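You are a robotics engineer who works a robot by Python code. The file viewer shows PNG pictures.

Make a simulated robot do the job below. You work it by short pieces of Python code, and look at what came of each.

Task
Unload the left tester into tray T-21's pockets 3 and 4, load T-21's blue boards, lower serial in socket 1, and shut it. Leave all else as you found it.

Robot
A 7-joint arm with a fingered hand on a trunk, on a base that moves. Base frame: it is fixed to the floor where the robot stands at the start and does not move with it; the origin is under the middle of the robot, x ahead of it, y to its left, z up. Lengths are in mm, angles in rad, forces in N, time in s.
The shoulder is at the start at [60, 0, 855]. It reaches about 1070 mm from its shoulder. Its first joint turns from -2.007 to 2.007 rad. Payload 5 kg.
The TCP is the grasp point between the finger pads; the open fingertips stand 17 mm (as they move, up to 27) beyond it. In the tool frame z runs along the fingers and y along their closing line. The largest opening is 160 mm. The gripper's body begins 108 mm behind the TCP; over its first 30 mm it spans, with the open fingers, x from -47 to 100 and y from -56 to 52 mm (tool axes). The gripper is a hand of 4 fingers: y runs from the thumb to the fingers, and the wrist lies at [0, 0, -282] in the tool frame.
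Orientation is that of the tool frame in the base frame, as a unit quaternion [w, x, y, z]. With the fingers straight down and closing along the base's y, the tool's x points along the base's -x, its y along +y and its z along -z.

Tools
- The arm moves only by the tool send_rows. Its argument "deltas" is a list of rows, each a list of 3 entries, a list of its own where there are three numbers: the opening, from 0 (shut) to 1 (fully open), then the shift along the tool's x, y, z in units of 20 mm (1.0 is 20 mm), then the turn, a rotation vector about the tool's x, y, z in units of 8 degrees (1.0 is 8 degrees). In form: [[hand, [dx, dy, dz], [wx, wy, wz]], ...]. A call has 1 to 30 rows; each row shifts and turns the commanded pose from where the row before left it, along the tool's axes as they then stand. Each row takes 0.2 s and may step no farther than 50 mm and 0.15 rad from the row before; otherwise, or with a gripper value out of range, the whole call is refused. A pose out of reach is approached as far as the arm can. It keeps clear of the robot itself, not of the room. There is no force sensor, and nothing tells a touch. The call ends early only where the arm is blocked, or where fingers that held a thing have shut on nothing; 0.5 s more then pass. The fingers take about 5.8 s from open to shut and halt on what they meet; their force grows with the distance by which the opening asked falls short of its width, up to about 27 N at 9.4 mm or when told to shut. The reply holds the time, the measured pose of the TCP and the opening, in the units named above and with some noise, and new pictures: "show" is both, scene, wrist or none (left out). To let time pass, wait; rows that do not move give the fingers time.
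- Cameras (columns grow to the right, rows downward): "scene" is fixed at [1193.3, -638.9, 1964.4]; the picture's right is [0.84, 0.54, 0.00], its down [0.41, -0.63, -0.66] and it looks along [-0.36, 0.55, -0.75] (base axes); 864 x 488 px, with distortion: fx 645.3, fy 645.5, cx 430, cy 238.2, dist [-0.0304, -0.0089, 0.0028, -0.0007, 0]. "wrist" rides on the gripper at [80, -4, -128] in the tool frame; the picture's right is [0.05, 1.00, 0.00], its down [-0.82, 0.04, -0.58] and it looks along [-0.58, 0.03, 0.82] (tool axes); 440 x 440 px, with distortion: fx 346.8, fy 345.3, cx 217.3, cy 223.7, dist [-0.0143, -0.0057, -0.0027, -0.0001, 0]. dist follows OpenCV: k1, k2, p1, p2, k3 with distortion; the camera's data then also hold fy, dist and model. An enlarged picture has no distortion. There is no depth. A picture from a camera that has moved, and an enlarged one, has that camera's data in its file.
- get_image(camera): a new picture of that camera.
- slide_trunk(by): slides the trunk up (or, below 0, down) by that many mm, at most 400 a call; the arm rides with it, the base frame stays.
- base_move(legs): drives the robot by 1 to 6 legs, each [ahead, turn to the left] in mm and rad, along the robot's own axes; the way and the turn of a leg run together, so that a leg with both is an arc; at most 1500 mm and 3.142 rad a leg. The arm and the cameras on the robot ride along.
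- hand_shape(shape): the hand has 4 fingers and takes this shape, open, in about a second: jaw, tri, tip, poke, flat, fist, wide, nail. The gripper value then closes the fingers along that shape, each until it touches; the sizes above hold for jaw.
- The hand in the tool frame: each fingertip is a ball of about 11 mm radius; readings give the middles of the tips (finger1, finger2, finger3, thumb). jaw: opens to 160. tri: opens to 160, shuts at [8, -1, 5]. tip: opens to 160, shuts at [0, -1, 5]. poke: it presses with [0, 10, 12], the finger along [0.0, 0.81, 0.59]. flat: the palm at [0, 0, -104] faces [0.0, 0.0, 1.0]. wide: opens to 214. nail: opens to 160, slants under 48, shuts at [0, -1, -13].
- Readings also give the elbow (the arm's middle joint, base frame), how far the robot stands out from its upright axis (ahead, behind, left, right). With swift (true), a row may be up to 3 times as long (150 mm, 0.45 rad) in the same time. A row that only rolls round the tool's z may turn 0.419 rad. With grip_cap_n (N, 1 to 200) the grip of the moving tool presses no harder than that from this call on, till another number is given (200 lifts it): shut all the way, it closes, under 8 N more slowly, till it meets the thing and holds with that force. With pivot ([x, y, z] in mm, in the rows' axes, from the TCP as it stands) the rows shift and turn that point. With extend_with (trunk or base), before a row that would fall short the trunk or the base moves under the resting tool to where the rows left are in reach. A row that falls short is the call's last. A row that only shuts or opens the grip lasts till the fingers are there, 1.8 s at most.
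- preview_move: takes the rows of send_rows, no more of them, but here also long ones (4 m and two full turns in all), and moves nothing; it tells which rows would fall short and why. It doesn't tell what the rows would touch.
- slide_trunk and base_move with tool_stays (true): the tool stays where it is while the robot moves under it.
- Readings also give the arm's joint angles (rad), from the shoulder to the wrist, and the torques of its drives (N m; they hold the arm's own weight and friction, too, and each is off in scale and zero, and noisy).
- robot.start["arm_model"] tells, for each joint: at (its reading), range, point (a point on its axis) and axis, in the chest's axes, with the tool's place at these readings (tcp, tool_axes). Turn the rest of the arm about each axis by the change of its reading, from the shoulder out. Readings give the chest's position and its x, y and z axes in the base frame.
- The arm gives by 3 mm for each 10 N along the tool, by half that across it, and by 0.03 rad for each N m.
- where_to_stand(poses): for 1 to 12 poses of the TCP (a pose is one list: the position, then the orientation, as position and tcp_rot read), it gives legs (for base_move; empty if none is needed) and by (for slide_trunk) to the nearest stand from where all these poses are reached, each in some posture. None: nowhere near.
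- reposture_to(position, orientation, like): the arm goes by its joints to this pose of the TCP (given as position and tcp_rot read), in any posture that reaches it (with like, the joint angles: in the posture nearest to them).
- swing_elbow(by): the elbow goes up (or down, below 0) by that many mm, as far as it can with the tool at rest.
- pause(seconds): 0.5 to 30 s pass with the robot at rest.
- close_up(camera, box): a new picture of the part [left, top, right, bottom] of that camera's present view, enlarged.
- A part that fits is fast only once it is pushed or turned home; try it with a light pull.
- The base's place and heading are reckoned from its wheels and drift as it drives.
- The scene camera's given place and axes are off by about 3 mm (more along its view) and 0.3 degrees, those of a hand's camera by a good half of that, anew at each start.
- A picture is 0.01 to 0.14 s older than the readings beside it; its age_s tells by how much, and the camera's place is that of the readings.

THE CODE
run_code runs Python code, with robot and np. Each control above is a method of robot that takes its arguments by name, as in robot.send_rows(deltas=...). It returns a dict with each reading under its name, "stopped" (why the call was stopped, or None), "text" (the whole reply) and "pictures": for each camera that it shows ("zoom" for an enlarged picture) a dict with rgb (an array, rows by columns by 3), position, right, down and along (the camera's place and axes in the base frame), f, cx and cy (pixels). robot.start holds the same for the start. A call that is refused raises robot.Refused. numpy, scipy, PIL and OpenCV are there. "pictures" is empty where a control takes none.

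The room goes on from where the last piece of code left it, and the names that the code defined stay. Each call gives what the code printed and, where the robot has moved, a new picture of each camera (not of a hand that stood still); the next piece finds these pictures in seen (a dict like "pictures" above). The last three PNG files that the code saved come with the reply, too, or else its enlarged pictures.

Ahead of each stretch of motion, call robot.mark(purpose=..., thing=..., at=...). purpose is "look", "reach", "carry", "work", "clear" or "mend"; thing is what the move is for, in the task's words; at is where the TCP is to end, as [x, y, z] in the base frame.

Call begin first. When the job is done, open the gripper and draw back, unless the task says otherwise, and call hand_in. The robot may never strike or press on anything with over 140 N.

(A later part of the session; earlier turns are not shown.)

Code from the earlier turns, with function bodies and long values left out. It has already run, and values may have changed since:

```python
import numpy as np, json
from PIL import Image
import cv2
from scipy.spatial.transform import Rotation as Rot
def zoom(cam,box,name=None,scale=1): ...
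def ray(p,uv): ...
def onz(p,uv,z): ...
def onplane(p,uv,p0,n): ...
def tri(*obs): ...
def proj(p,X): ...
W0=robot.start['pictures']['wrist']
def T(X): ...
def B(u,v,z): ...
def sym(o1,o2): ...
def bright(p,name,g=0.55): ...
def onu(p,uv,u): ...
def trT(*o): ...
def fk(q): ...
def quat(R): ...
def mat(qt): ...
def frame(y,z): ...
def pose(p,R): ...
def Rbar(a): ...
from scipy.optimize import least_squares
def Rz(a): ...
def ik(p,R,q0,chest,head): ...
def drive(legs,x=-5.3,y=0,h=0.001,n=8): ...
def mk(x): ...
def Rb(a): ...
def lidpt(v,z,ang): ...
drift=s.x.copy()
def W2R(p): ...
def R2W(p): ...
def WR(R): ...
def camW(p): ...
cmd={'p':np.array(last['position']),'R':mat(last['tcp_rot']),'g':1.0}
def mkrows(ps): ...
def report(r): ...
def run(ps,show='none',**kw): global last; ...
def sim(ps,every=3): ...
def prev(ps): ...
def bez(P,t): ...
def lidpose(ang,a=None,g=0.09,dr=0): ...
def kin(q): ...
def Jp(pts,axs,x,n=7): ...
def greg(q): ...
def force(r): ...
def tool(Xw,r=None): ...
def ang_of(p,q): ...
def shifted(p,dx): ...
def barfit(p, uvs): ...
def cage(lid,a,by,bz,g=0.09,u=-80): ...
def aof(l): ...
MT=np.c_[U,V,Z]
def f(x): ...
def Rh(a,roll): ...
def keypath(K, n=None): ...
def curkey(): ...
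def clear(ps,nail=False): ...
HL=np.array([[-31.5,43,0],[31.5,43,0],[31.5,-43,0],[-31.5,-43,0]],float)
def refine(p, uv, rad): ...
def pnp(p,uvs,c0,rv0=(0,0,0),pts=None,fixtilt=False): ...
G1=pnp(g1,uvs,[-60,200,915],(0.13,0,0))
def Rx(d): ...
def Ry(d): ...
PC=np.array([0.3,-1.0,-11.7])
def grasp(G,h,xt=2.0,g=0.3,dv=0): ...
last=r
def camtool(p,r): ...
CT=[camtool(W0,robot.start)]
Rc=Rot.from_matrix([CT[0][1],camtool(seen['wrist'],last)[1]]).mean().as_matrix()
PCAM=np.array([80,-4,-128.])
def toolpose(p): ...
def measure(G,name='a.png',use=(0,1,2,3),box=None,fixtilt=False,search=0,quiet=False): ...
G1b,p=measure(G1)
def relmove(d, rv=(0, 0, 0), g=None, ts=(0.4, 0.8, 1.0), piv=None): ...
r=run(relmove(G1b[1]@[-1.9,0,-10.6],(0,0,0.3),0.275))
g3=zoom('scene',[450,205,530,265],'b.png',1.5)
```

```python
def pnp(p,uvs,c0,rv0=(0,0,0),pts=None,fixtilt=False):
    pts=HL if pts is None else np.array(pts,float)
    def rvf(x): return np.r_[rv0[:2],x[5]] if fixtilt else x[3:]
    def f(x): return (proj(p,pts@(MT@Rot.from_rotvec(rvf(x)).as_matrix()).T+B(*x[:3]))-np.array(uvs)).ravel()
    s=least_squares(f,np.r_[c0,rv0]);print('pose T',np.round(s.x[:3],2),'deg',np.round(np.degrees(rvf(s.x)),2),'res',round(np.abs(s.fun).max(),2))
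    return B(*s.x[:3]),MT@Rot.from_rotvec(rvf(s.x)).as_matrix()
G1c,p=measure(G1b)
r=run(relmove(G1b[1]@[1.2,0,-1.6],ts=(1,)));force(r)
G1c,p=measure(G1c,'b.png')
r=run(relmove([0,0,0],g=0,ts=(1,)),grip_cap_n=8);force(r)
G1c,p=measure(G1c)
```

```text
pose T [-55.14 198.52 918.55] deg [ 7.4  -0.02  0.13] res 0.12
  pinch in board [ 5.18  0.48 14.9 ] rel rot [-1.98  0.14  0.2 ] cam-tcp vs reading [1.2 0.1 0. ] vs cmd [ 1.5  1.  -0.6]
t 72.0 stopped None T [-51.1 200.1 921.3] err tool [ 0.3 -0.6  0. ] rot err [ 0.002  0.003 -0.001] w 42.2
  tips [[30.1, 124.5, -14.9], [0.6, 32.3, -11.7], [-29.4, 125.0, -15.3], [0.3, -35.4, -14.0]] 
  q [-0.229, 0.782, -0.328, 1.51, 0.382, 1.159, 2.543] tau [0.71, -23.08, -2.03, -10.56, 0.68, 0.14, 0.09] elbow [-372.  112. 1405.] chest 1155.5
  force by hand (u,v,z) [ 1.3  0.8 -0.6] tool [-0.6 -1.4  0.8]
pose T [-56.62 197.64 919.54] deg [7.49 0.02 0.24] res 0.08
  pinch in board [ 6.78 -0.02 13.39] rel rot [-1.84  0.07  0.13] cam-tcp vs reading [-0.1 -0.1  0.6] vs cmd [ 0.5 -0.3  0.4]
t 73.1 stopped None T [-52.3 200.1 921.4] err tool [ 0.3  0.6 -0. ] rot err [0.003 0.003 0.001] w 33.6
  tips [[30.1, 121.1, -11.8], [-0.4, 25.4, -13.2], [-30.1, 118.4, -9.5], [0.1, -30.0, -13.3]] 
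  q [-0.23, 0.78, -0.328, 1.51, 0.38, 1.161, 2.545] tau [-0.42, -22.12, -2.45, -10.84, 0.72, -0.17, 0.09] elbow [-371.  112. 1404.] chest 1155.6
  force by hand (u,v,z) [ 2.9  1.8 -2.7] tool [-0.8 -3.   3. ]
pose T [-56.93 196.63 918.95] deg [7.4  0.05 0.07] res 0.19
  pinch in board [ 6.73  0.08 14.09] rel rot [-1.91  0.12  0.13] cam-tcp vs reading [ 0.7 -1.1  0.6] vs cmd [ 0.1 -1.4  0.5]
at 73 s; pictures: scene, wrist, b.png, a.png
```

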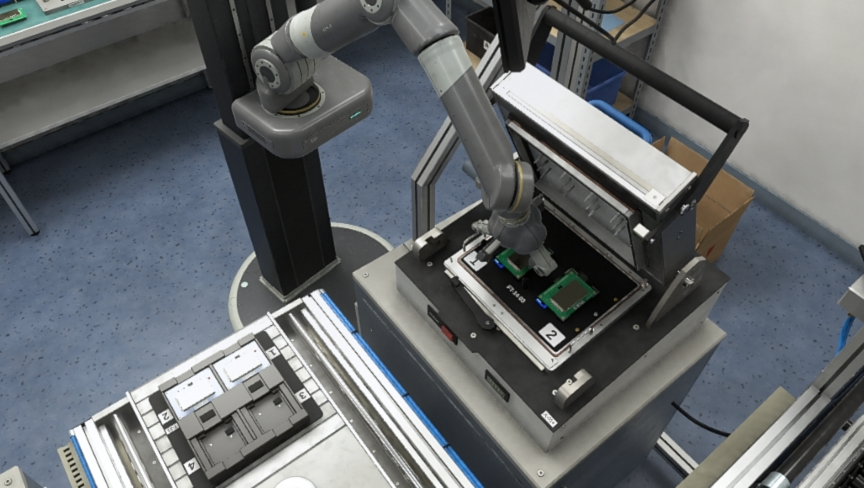

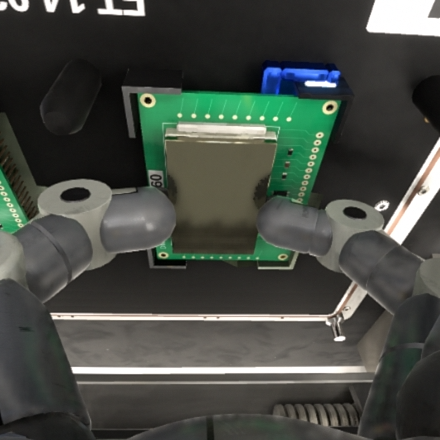

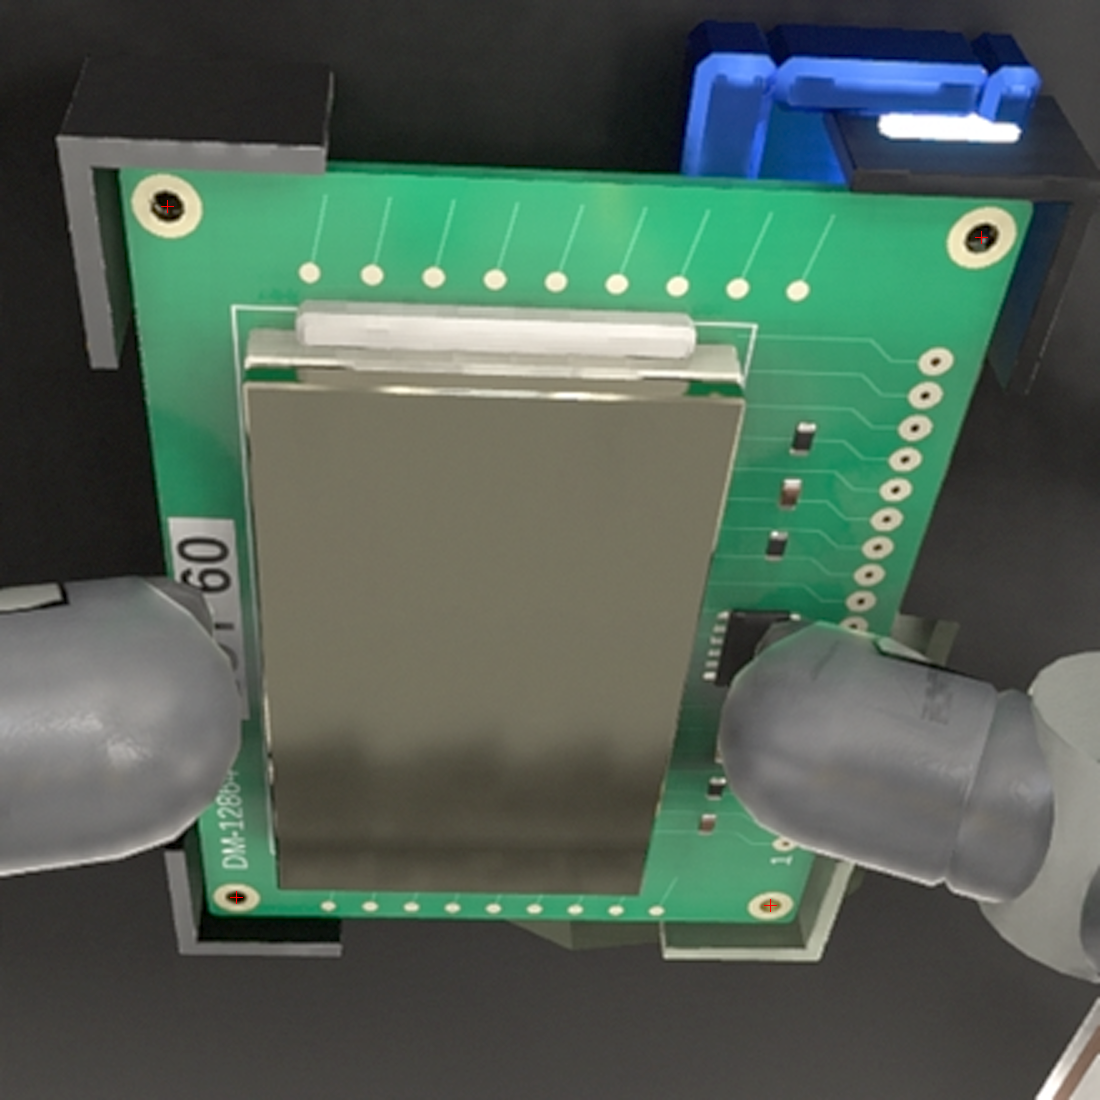

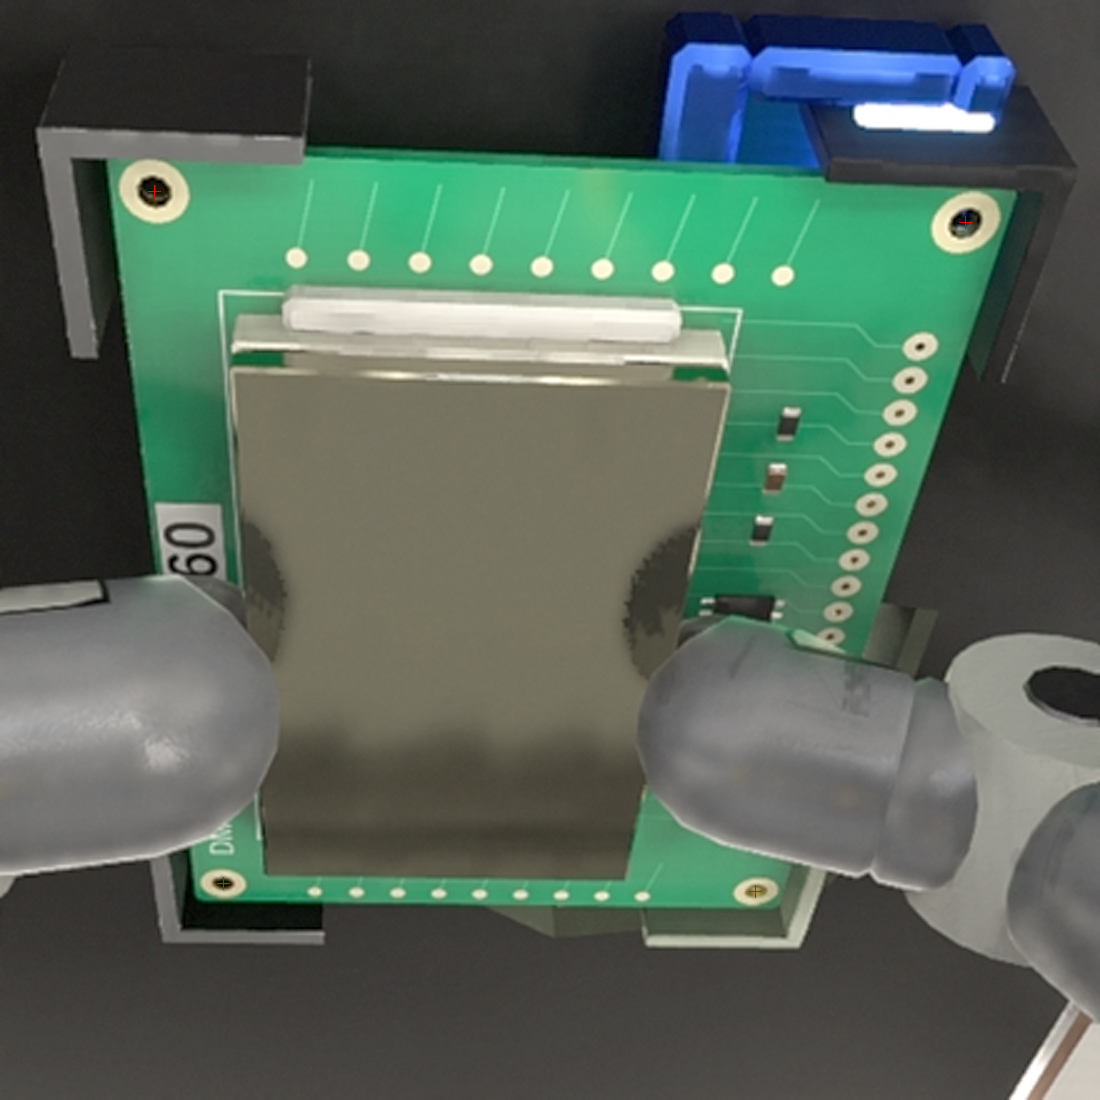

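```python
def heldrel(G,p):
    tp,tR=toolpose(p);return tR.T@(G[0]-tp),tR.T@G[1]
def heldnow(rel):
    tp,tR=toolpose(camW(robot.get_image(camera='wrist')['pictures']['wrist']));return tp+tR@rel[0],tR@rel[1]
REL=heldrel(G1c,p);SOCK1={'cmd':dict(cmd),'rel':REL,'G':G1c}
robot.mark(purpose='carry',thing='green board from socket 1 to pocket 3',at=[float(x) for x in W2R(B(-117,-378,832))])
r=run(relmove(G1c[1][:,2]*6,ts=(0.4,1)));force(r)
Gh,p=measure(heldnow(REL))
```

```text
t 74.0 stopped None T [-53.7 200.6 926.9] err tool [-0.7  2.   0.9] rot err [0.001 0.001 0.003] w 31.0
  tips [[30.7, 118.0, -9.2], [-0.2, 25.5, -11.6], [-30.0, 101.5, 1.1], [-0.3, -29.3, -13.9]] 
  q [-0.232, 0.771, -0.332, 1.51, 0.374, 1.171, 2.546] tau [0.18, -23.53, -2.37, -12.29, 0.87, -0.2, 0.13] elbow [-374.  111. 1407.] chest 1155.5
  force by hand (u,v,z) [ 4.   1.7 -0.4] tool [-1.5 -4.   0.8]
pose T [-57.6  197.76 922.39] deg [ 9.39 -0.43 -0.05] res 0.19
  pinch in board [ 6.92  0.36 15.84] rel rot [-2.51  2.07  0.27] cam-tcp vs reading [ 1.5 -0.9  0.3] vs cmd [-0.5  0.1 -0.2]
at 74 s; pictures: scene, wrist, a.png
```

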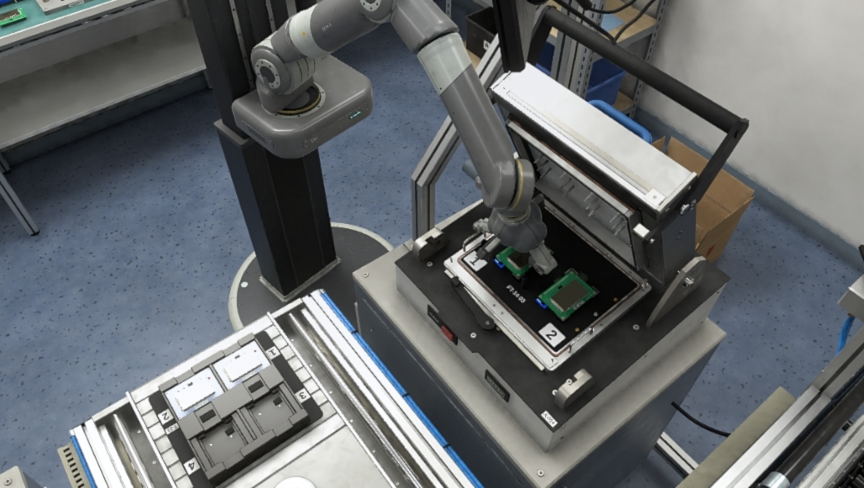

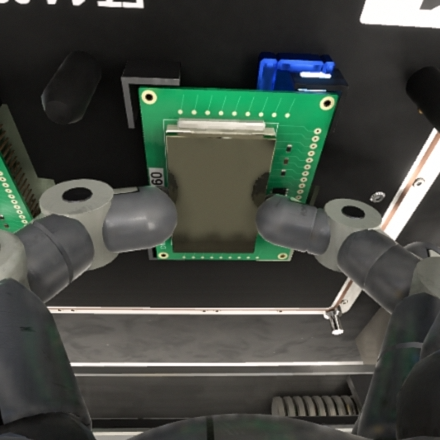

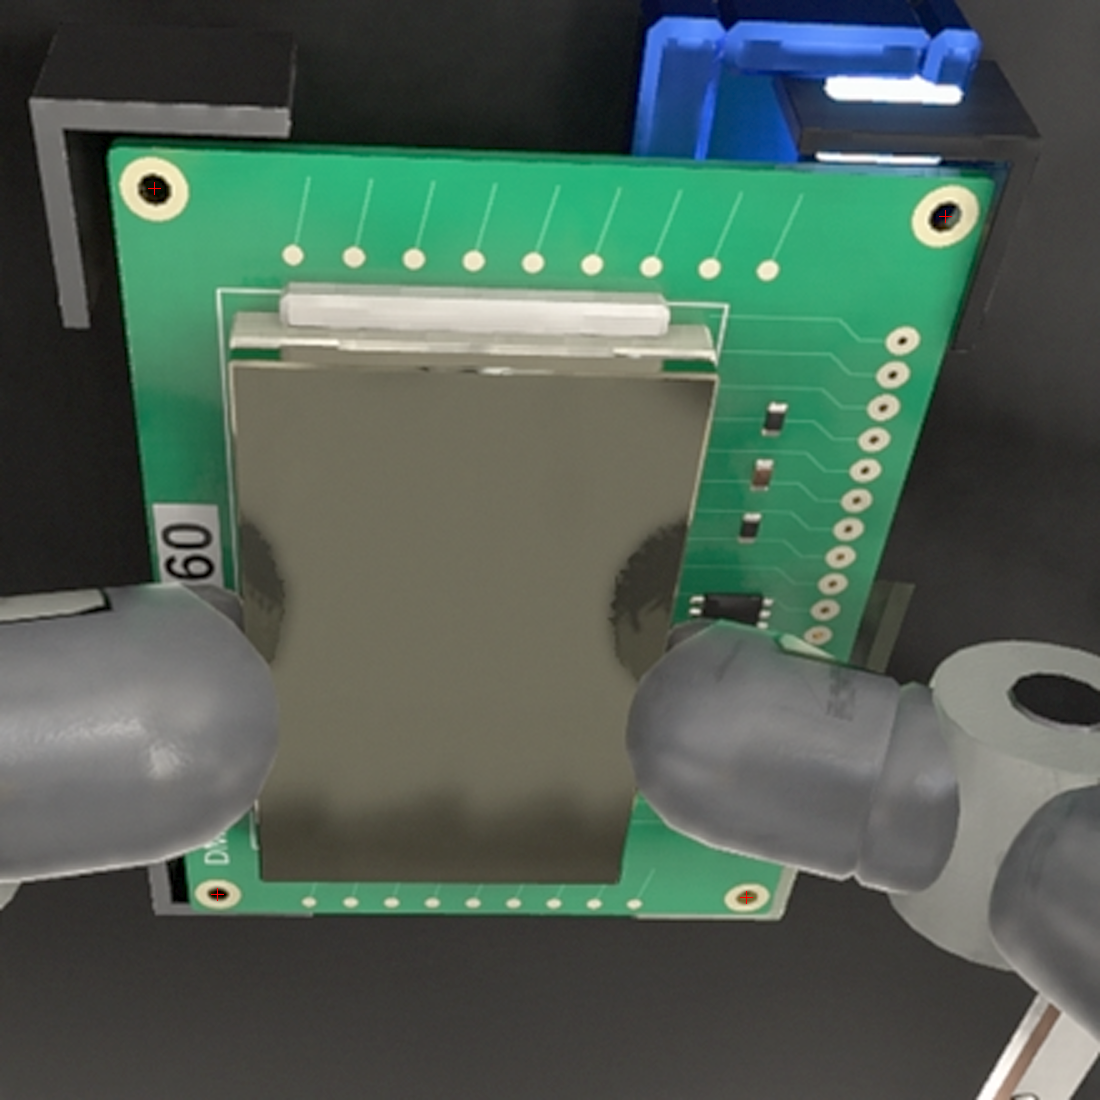

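```python
r=robot.pause(seconds=1.0);last=r;report(r);force(r)
Gh,p=measure(Gh)
g3=zoom('scene',[450,205,530,265],'b.png',1.5);bright(g3,'b.png',0.7)
```

```text
t 75.0 stopped None T [-53.8 200.4 927. ] err tool [-0.6  2.1  0.7] rot err [0.001 0.002 0.002] w 30.6
  tips [[30.7, 118.0, -9.2], [-0.2, 25.5, -11.6], [-29.6, 95.0, 4.7], [-0.3, -29.3, -13.9]] 
  q [-0.232, 0.773, -0.332, 1.508, 0.372, 1.173, 2.546] tau [0.69, -23.71, -2.2, -12.47, 1.0, -0.29, 0.09] elbow [-374.  112. 1405.] chest 1155.5
  force by hand (u,v,z) [ 4.5  1.7 -0.4] tool [-1.5 -4.6  0.7]
pose T [-57.67 197.82 922.53] deg [ 9.68 -0.14  0.05] res 0.12
  pinch in board [ 6.88  0.42 15.95] rel rot [-2.27  2.36  0.29] cam-tcp vs reading [ 1.5 -0.7  0.4] vs cmd [-0.6  0.1  0. ]
at 75 s; pictures: scene, wrist, a.png, b.png
```

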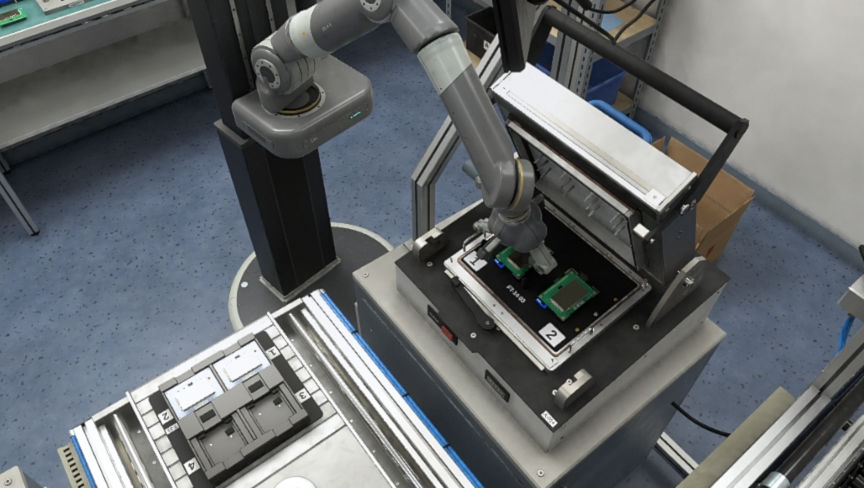

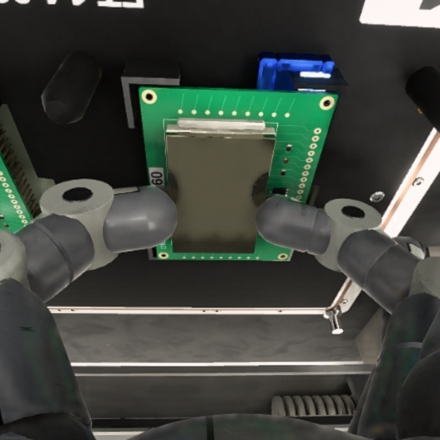

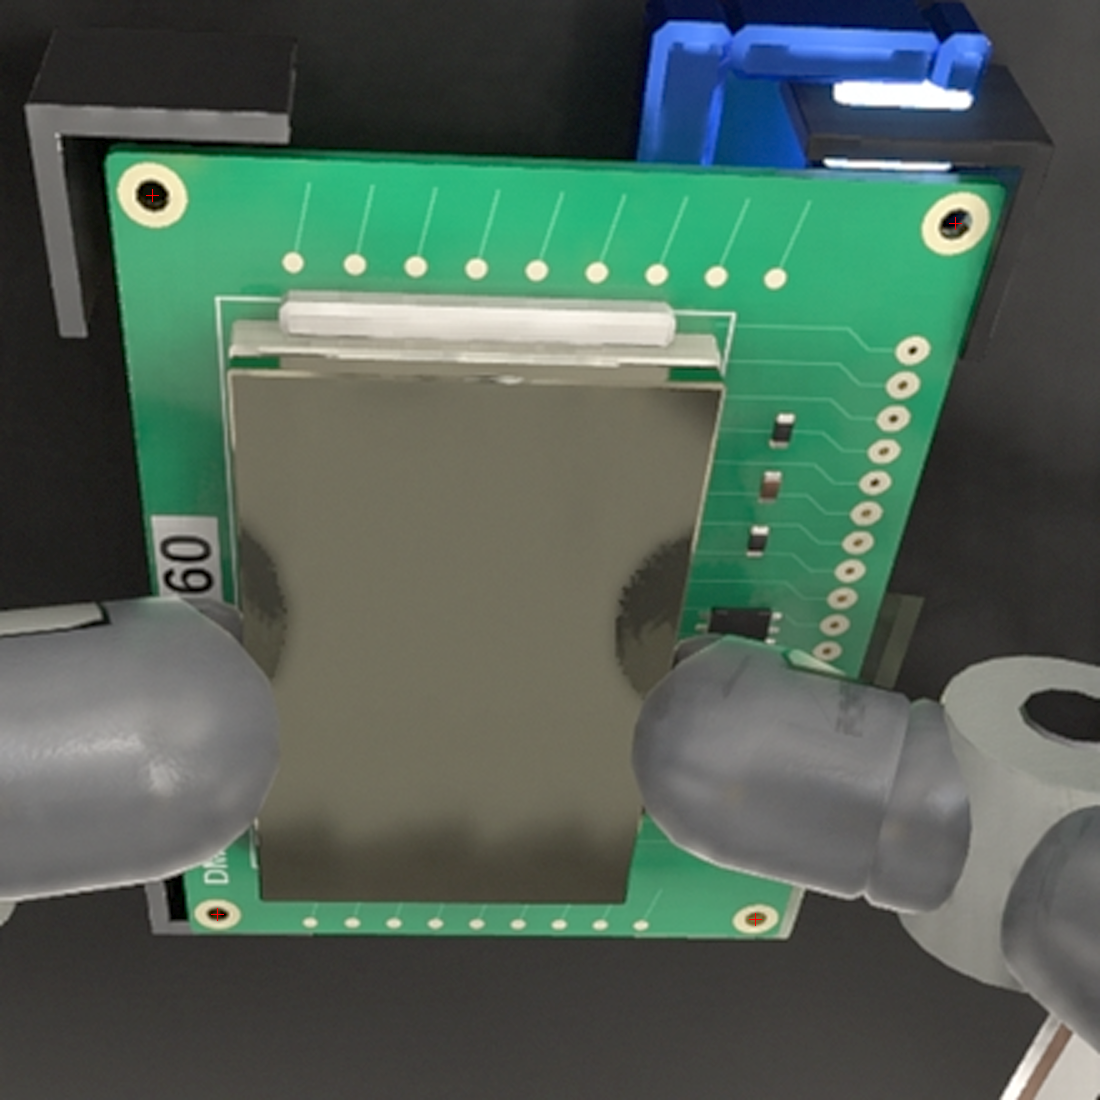

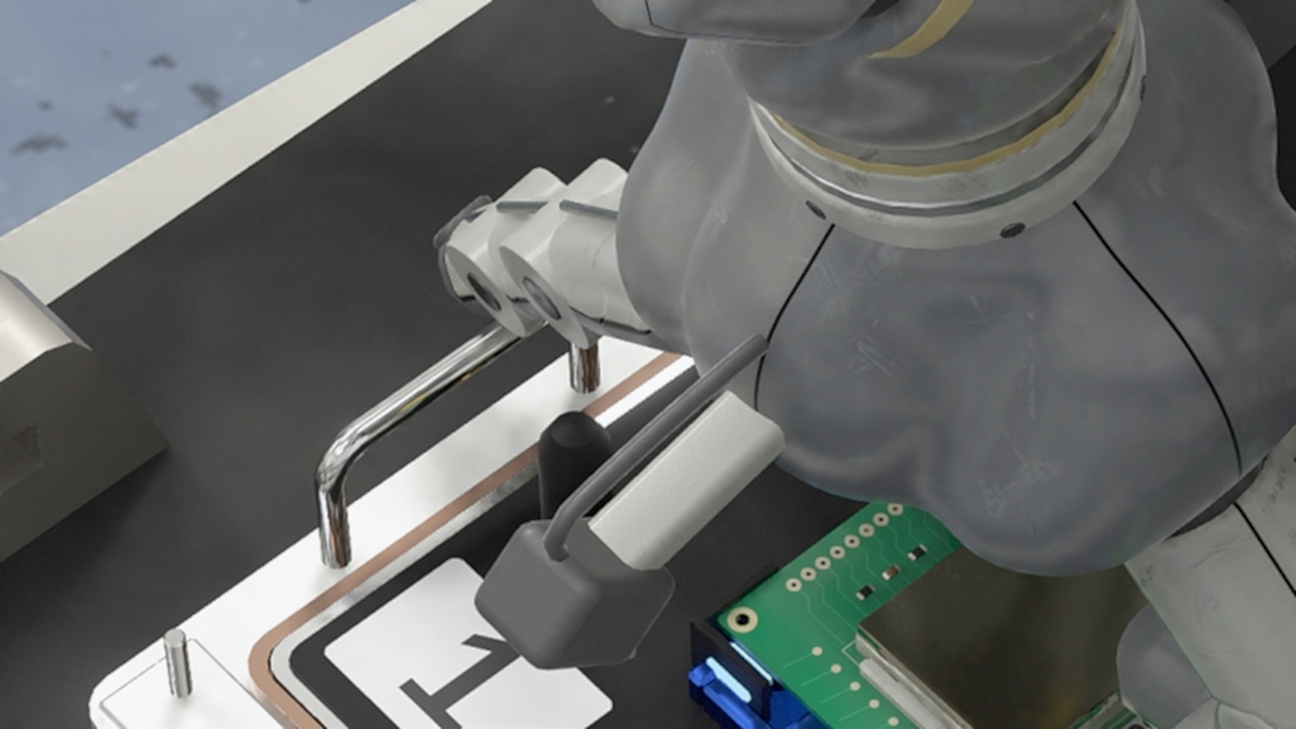

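```python
r=run(relmove(G1c[1][:,2]*3,ts=(0.2,0.4,0.6,0.8,1)),grip_cap_n=4);force(r)
Gh,p=measure(heldnow(heldrel(Gh,p)))
```

```text
t 76.4 stopped None T [-52.8 199.8 930.4] err tool [-0.6  1.1  0.2] rot err [0.001 0.001 0.003] w 30.7
  tips [[30.7, 117.0, -8.4], [0.8, 26.9, -11.0], [-30.1, 103.5, -0.3], [-0.3, -29.3, -13.9]] 
  q [-0.232, 0.77, -0.333, 1.51, 0.37, 1.175, 2.548] tau [0.77, -24.27, -2.37, -12.58, 1.09, -0.43, 0.06] elbow [-371.  115. 1407.] chest 1155.5
  force by hand (u,v,z) [4.9 1.6 0.1] tool [-1.6 -4.9  0.2]
pose T [-57.53 197.72 925.02] deg [11.05 -0.69 -0.06] res 0.16
  pinch in board [ 6.98  0.66 16.07] rel rot [-2.82  3.8   0.36] cam-tcp vs reading [ 0.6 -0.4 -0.3] vs cmd [-0.5  0.2 -0.3]
at 76 s; pictures: scene, wrist, a.png
```

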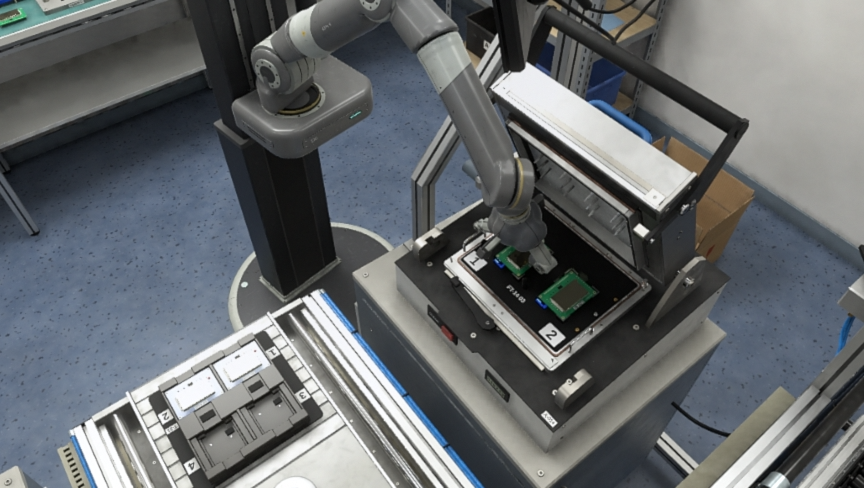

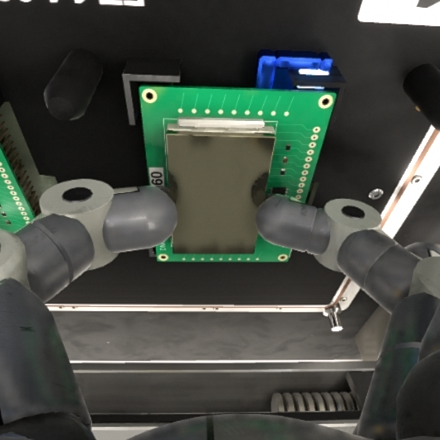

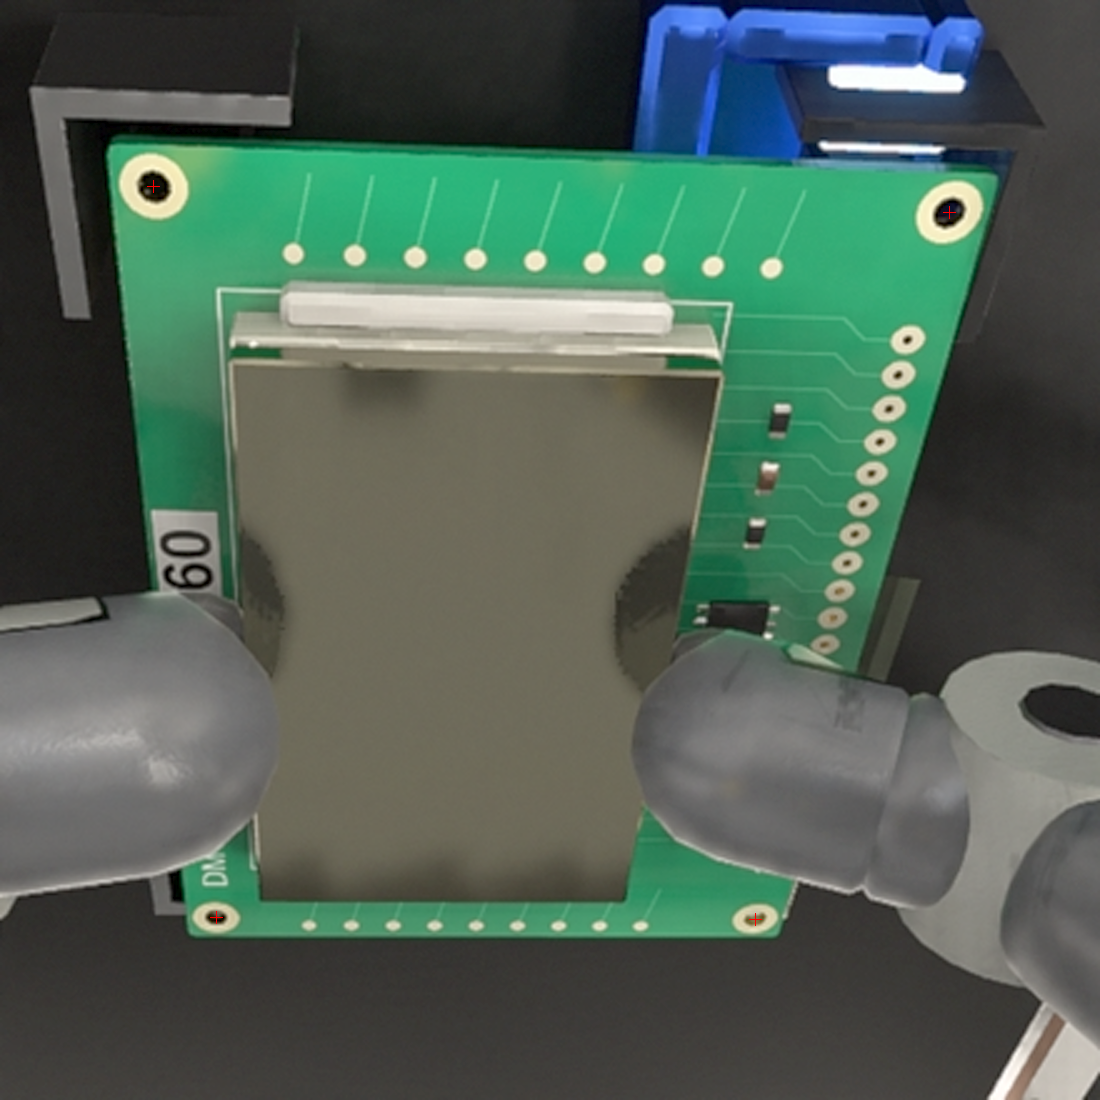

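```python
r=run(relmove(G1c[1][:,2]*14,ts=(0.25,0.65,1)));force(r)
Gh,p=measure(heldnow(heldrel(Gh,p)))
```

```text
t 77.5 stopped None T [-51.6 197.5 944.9] err tool [-0.3 -0.1 -0.6] rot err [0.001 0.001 0.003] w 30.6
  tips [[30.1, 110.6, -3.6], [0.8, 26.9, -11.0], [-30.0, 105.6, -1.1], [-0.3, -29.3, -13.9]] 
  q [-0.232, 0.75, -0.34, 1.503, 0.349, 1.204, 2.548] tau [0.08, -23.49, -2.24, -10.71, 0.71, 0.12, 0.09] elbow [-379.  112. 1412.] chest 1155.5
  force by hand (u,v,z) [ 1.1  1.  -0.1] tool [-0.9 -1.1  0.4]
pose T [-56.54 195.65 938.43] deg [15.05 -1.06 -0.19] res 0.28
  pinch in board [ 7.11  1.4  16.49] rel rot [-3.2   7.67  0.26] cam-tcp vs reading [ 0.4 -0.7 -1. ] vs cmd [ 0.5 -0.6 -0.3]
at 77 s; pictures: scene, wrist, a.png
```

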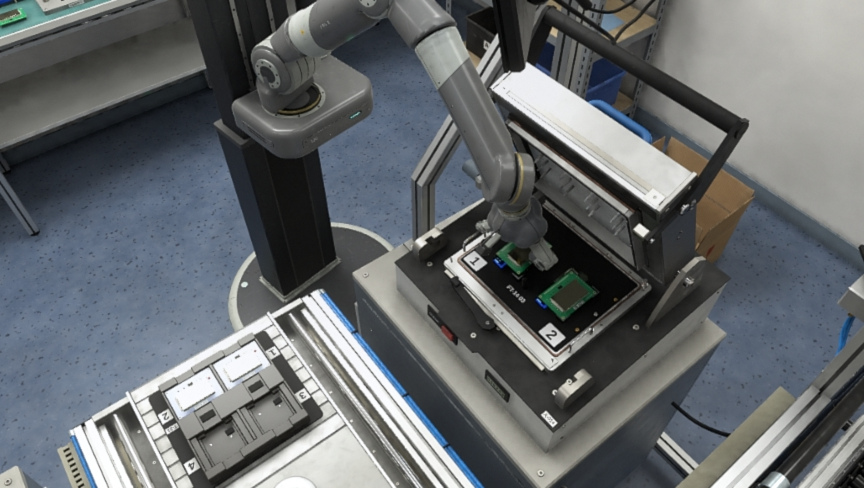

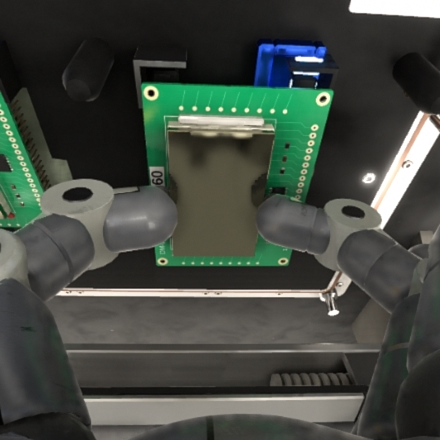

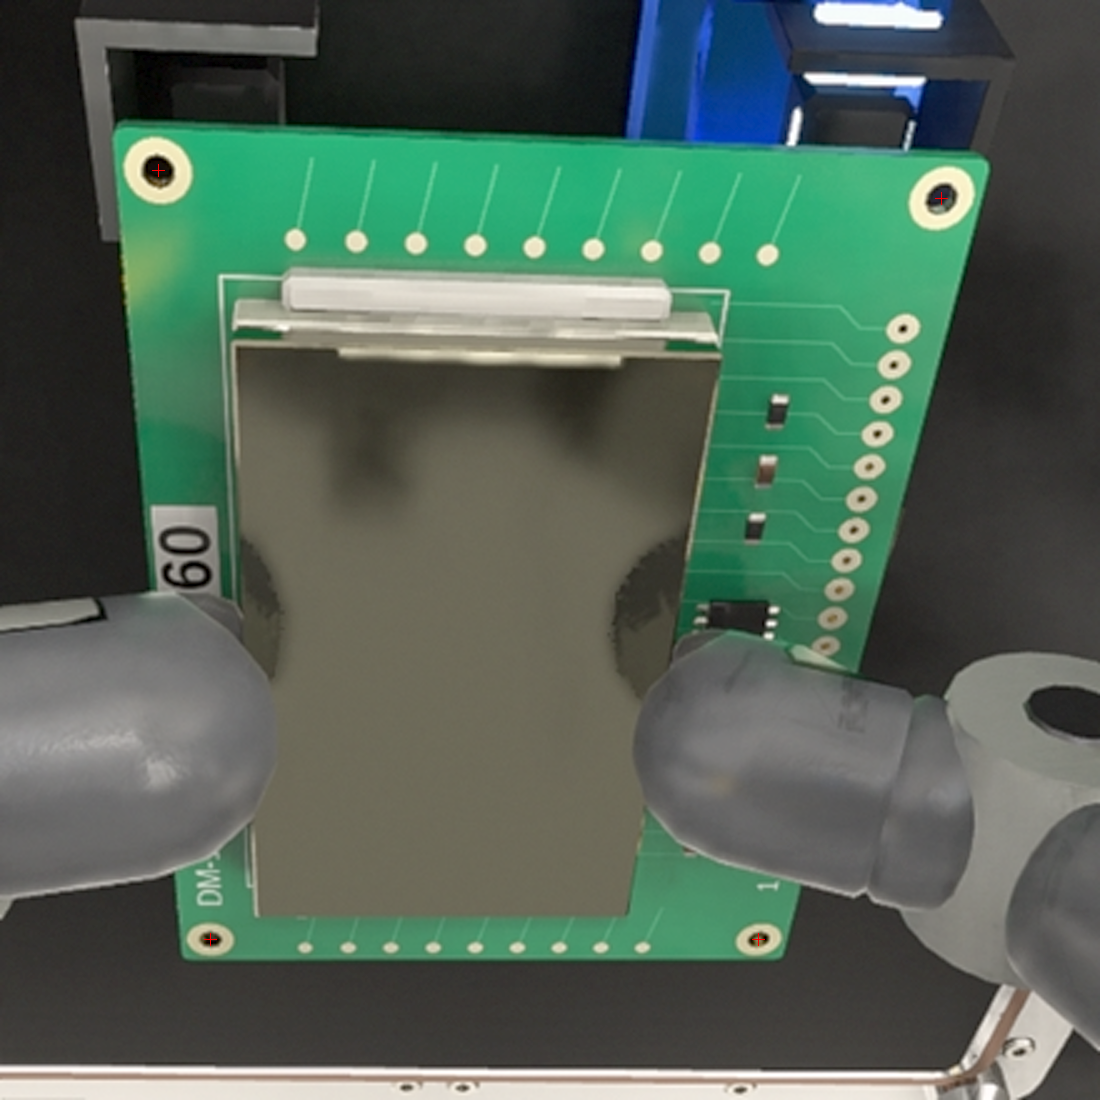

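```python
for i in range(2):
    r=robot.pause(seconds=0.5);last=r;report(r)
    a0=heldrel(Gh,p)
    Gh,p=measure(heldnow(a0))
    da=np.degrees(Rot.from_matrix(a0[1].T@heldrel(Gh,p)[1]).magnitude());print(da)
    if da>1: break
```

```text
t 78.0 stopped None T [-51.6 197.7 944.9] err tool [-0.5 -0.  -0.5] rot err [ 0.001  0.002 -0.001] w 30.6
  tips [[30.1, 110.6, -3.6], [0.8, 26.9, -11.0], [-30.3, 104.9, -0.7], [-0.3, -29.3, -13.9]] 
  q [-0.234, 0.75, -0.34, 1.503, 0.351, 1.203, 2.546] tau [0.22, -23.82, -2.33, -10.78, 0.83, 0.1, 0.08] elbow [-379.  112. 1412.] chest 1155.5
pose T [-56.95 195.81 938.39] deg [15.07 -1.32 -0.19] res 0.15
  pinch in board [ 7.36  1.4  16.52] rel rot [-3.41  7.68  0.27] cam-tcp vs reading [ 0.2 -0.7 -1. ] vs cmd [ 0.3 -0.5 -0.3]
0.20213630649044542
t 78.5 stopped None T [-51.7 197.7 944.9] err tool [-0.4  0.1 -0.5] rot err [ 0.001  0.002 -0.001] w 30.6
  tips [[30.1, 110.6, -3.6], [0.8, 26.9, -11.0], [-30.3, 104.9, -0.7], [-0.3, -29.3, -13.9]] 
  q [-0.234, 0.75, -0.34, 1.504, 0.351, 1.203, 2.546] tau [0.45, -23.09, -1.73, -11.09, 0.75, 0.13, 0.14] elbow [-379.  112. 1412.] chest 1155.5
pose T [-56.96 195.81 938.43] deg [15.09 -1.28 -0.17] res 0.14
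  pinch in board [ 7.35  1.39 16.49] rel rot [-3.36  7.69  0.27] cam-tcp vs reading [ 0.3 -0.7 -1. ] vs cmd [ 0.3 -0.5 -0.3]
0.05127153594627325
at 78 s; pictures: scene, wrist, a.png
```

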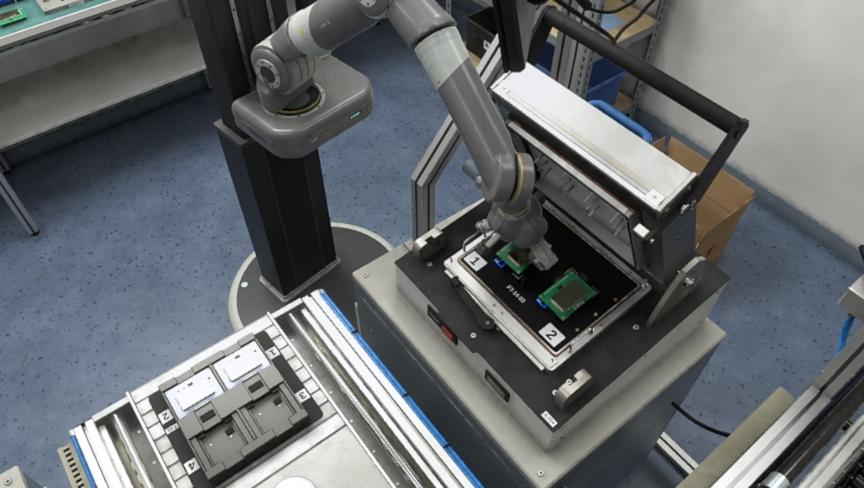

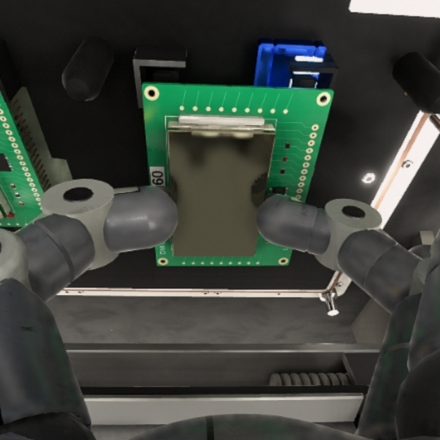

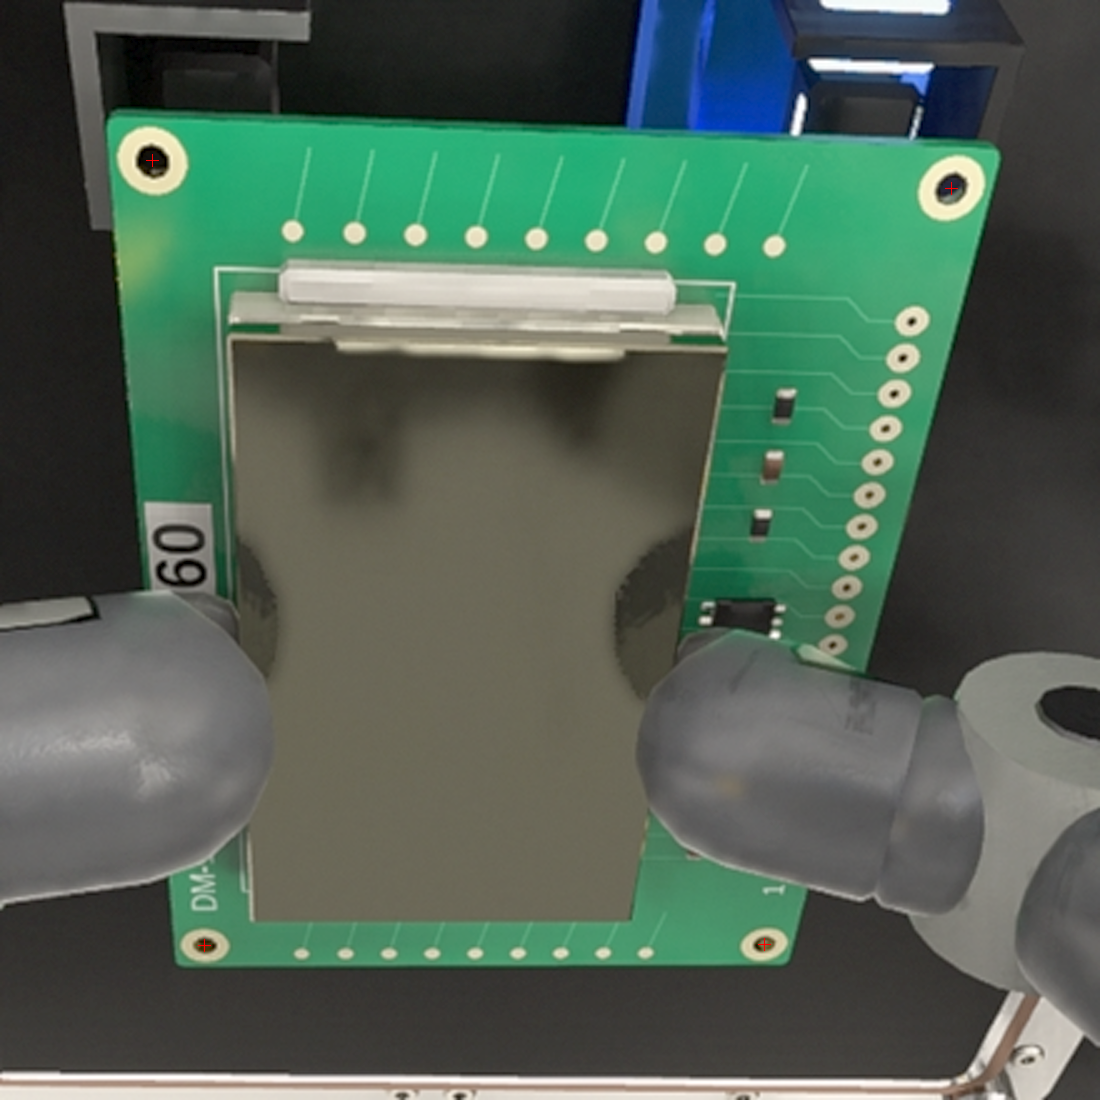

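```python
REL=heldrel(Gh,p)
for t in last['fingertips']: print(np.round(REL[1].T@(np.array(t)-REL[0]),1))
p3=zoom('scene',[235,375,315,445],'a.png',1.5);bright(p3,'a.png',0.6)
p4=zoom('scene',[180,405,260,478],'b.png',1.5);bright(p4,'b.png',0.6)
def ortho(p,c,R,w,h,sc=8,g=0.6,grid=10):
    # plan view on the plane through c: right=+x of R, up=+y of R
    xs=(np.arange(int(w*sc))+0.5)/sc-w/2;ys=h/2-(np.arange(int(h*sc))+0.5)/sc
    XX,YY=np.meshgrid(xs,ys);P=c+XX.reshape(-1,1)*R[:,0]+YY.reshape(-1,1)*R[:,1]
    X=P-p['position'];zc=X@p['along'];mx=(X@p['right']/zc*p['f']+p['cx']).reshape(XX.shape).astype(np.float32);my=(X@p['down']/zc*p['f']+p['cy']).reshape(XX.shape).astype(np.float32)
    im=cv2.remap(p['rgb'],mx,my,cv2.INTER_CUBIC);im=(255*(im/255.)**g).astype(np.uint8)
    return im
tr=zoom('scene',[160,335,320,480],None)
im=ortho(tr,B(-180,-430,828.4),MT,240,220,sc=6);Image.fromarray(im).save('c.png')
```

```text
[-104.6  -28.1   12.7]
[-20.5   0.8  17.4]
[-99.   32.4  14. ]
[35.7  1.9 17.1]
at 78 s; pictures: a.png, b.png, c.png
```

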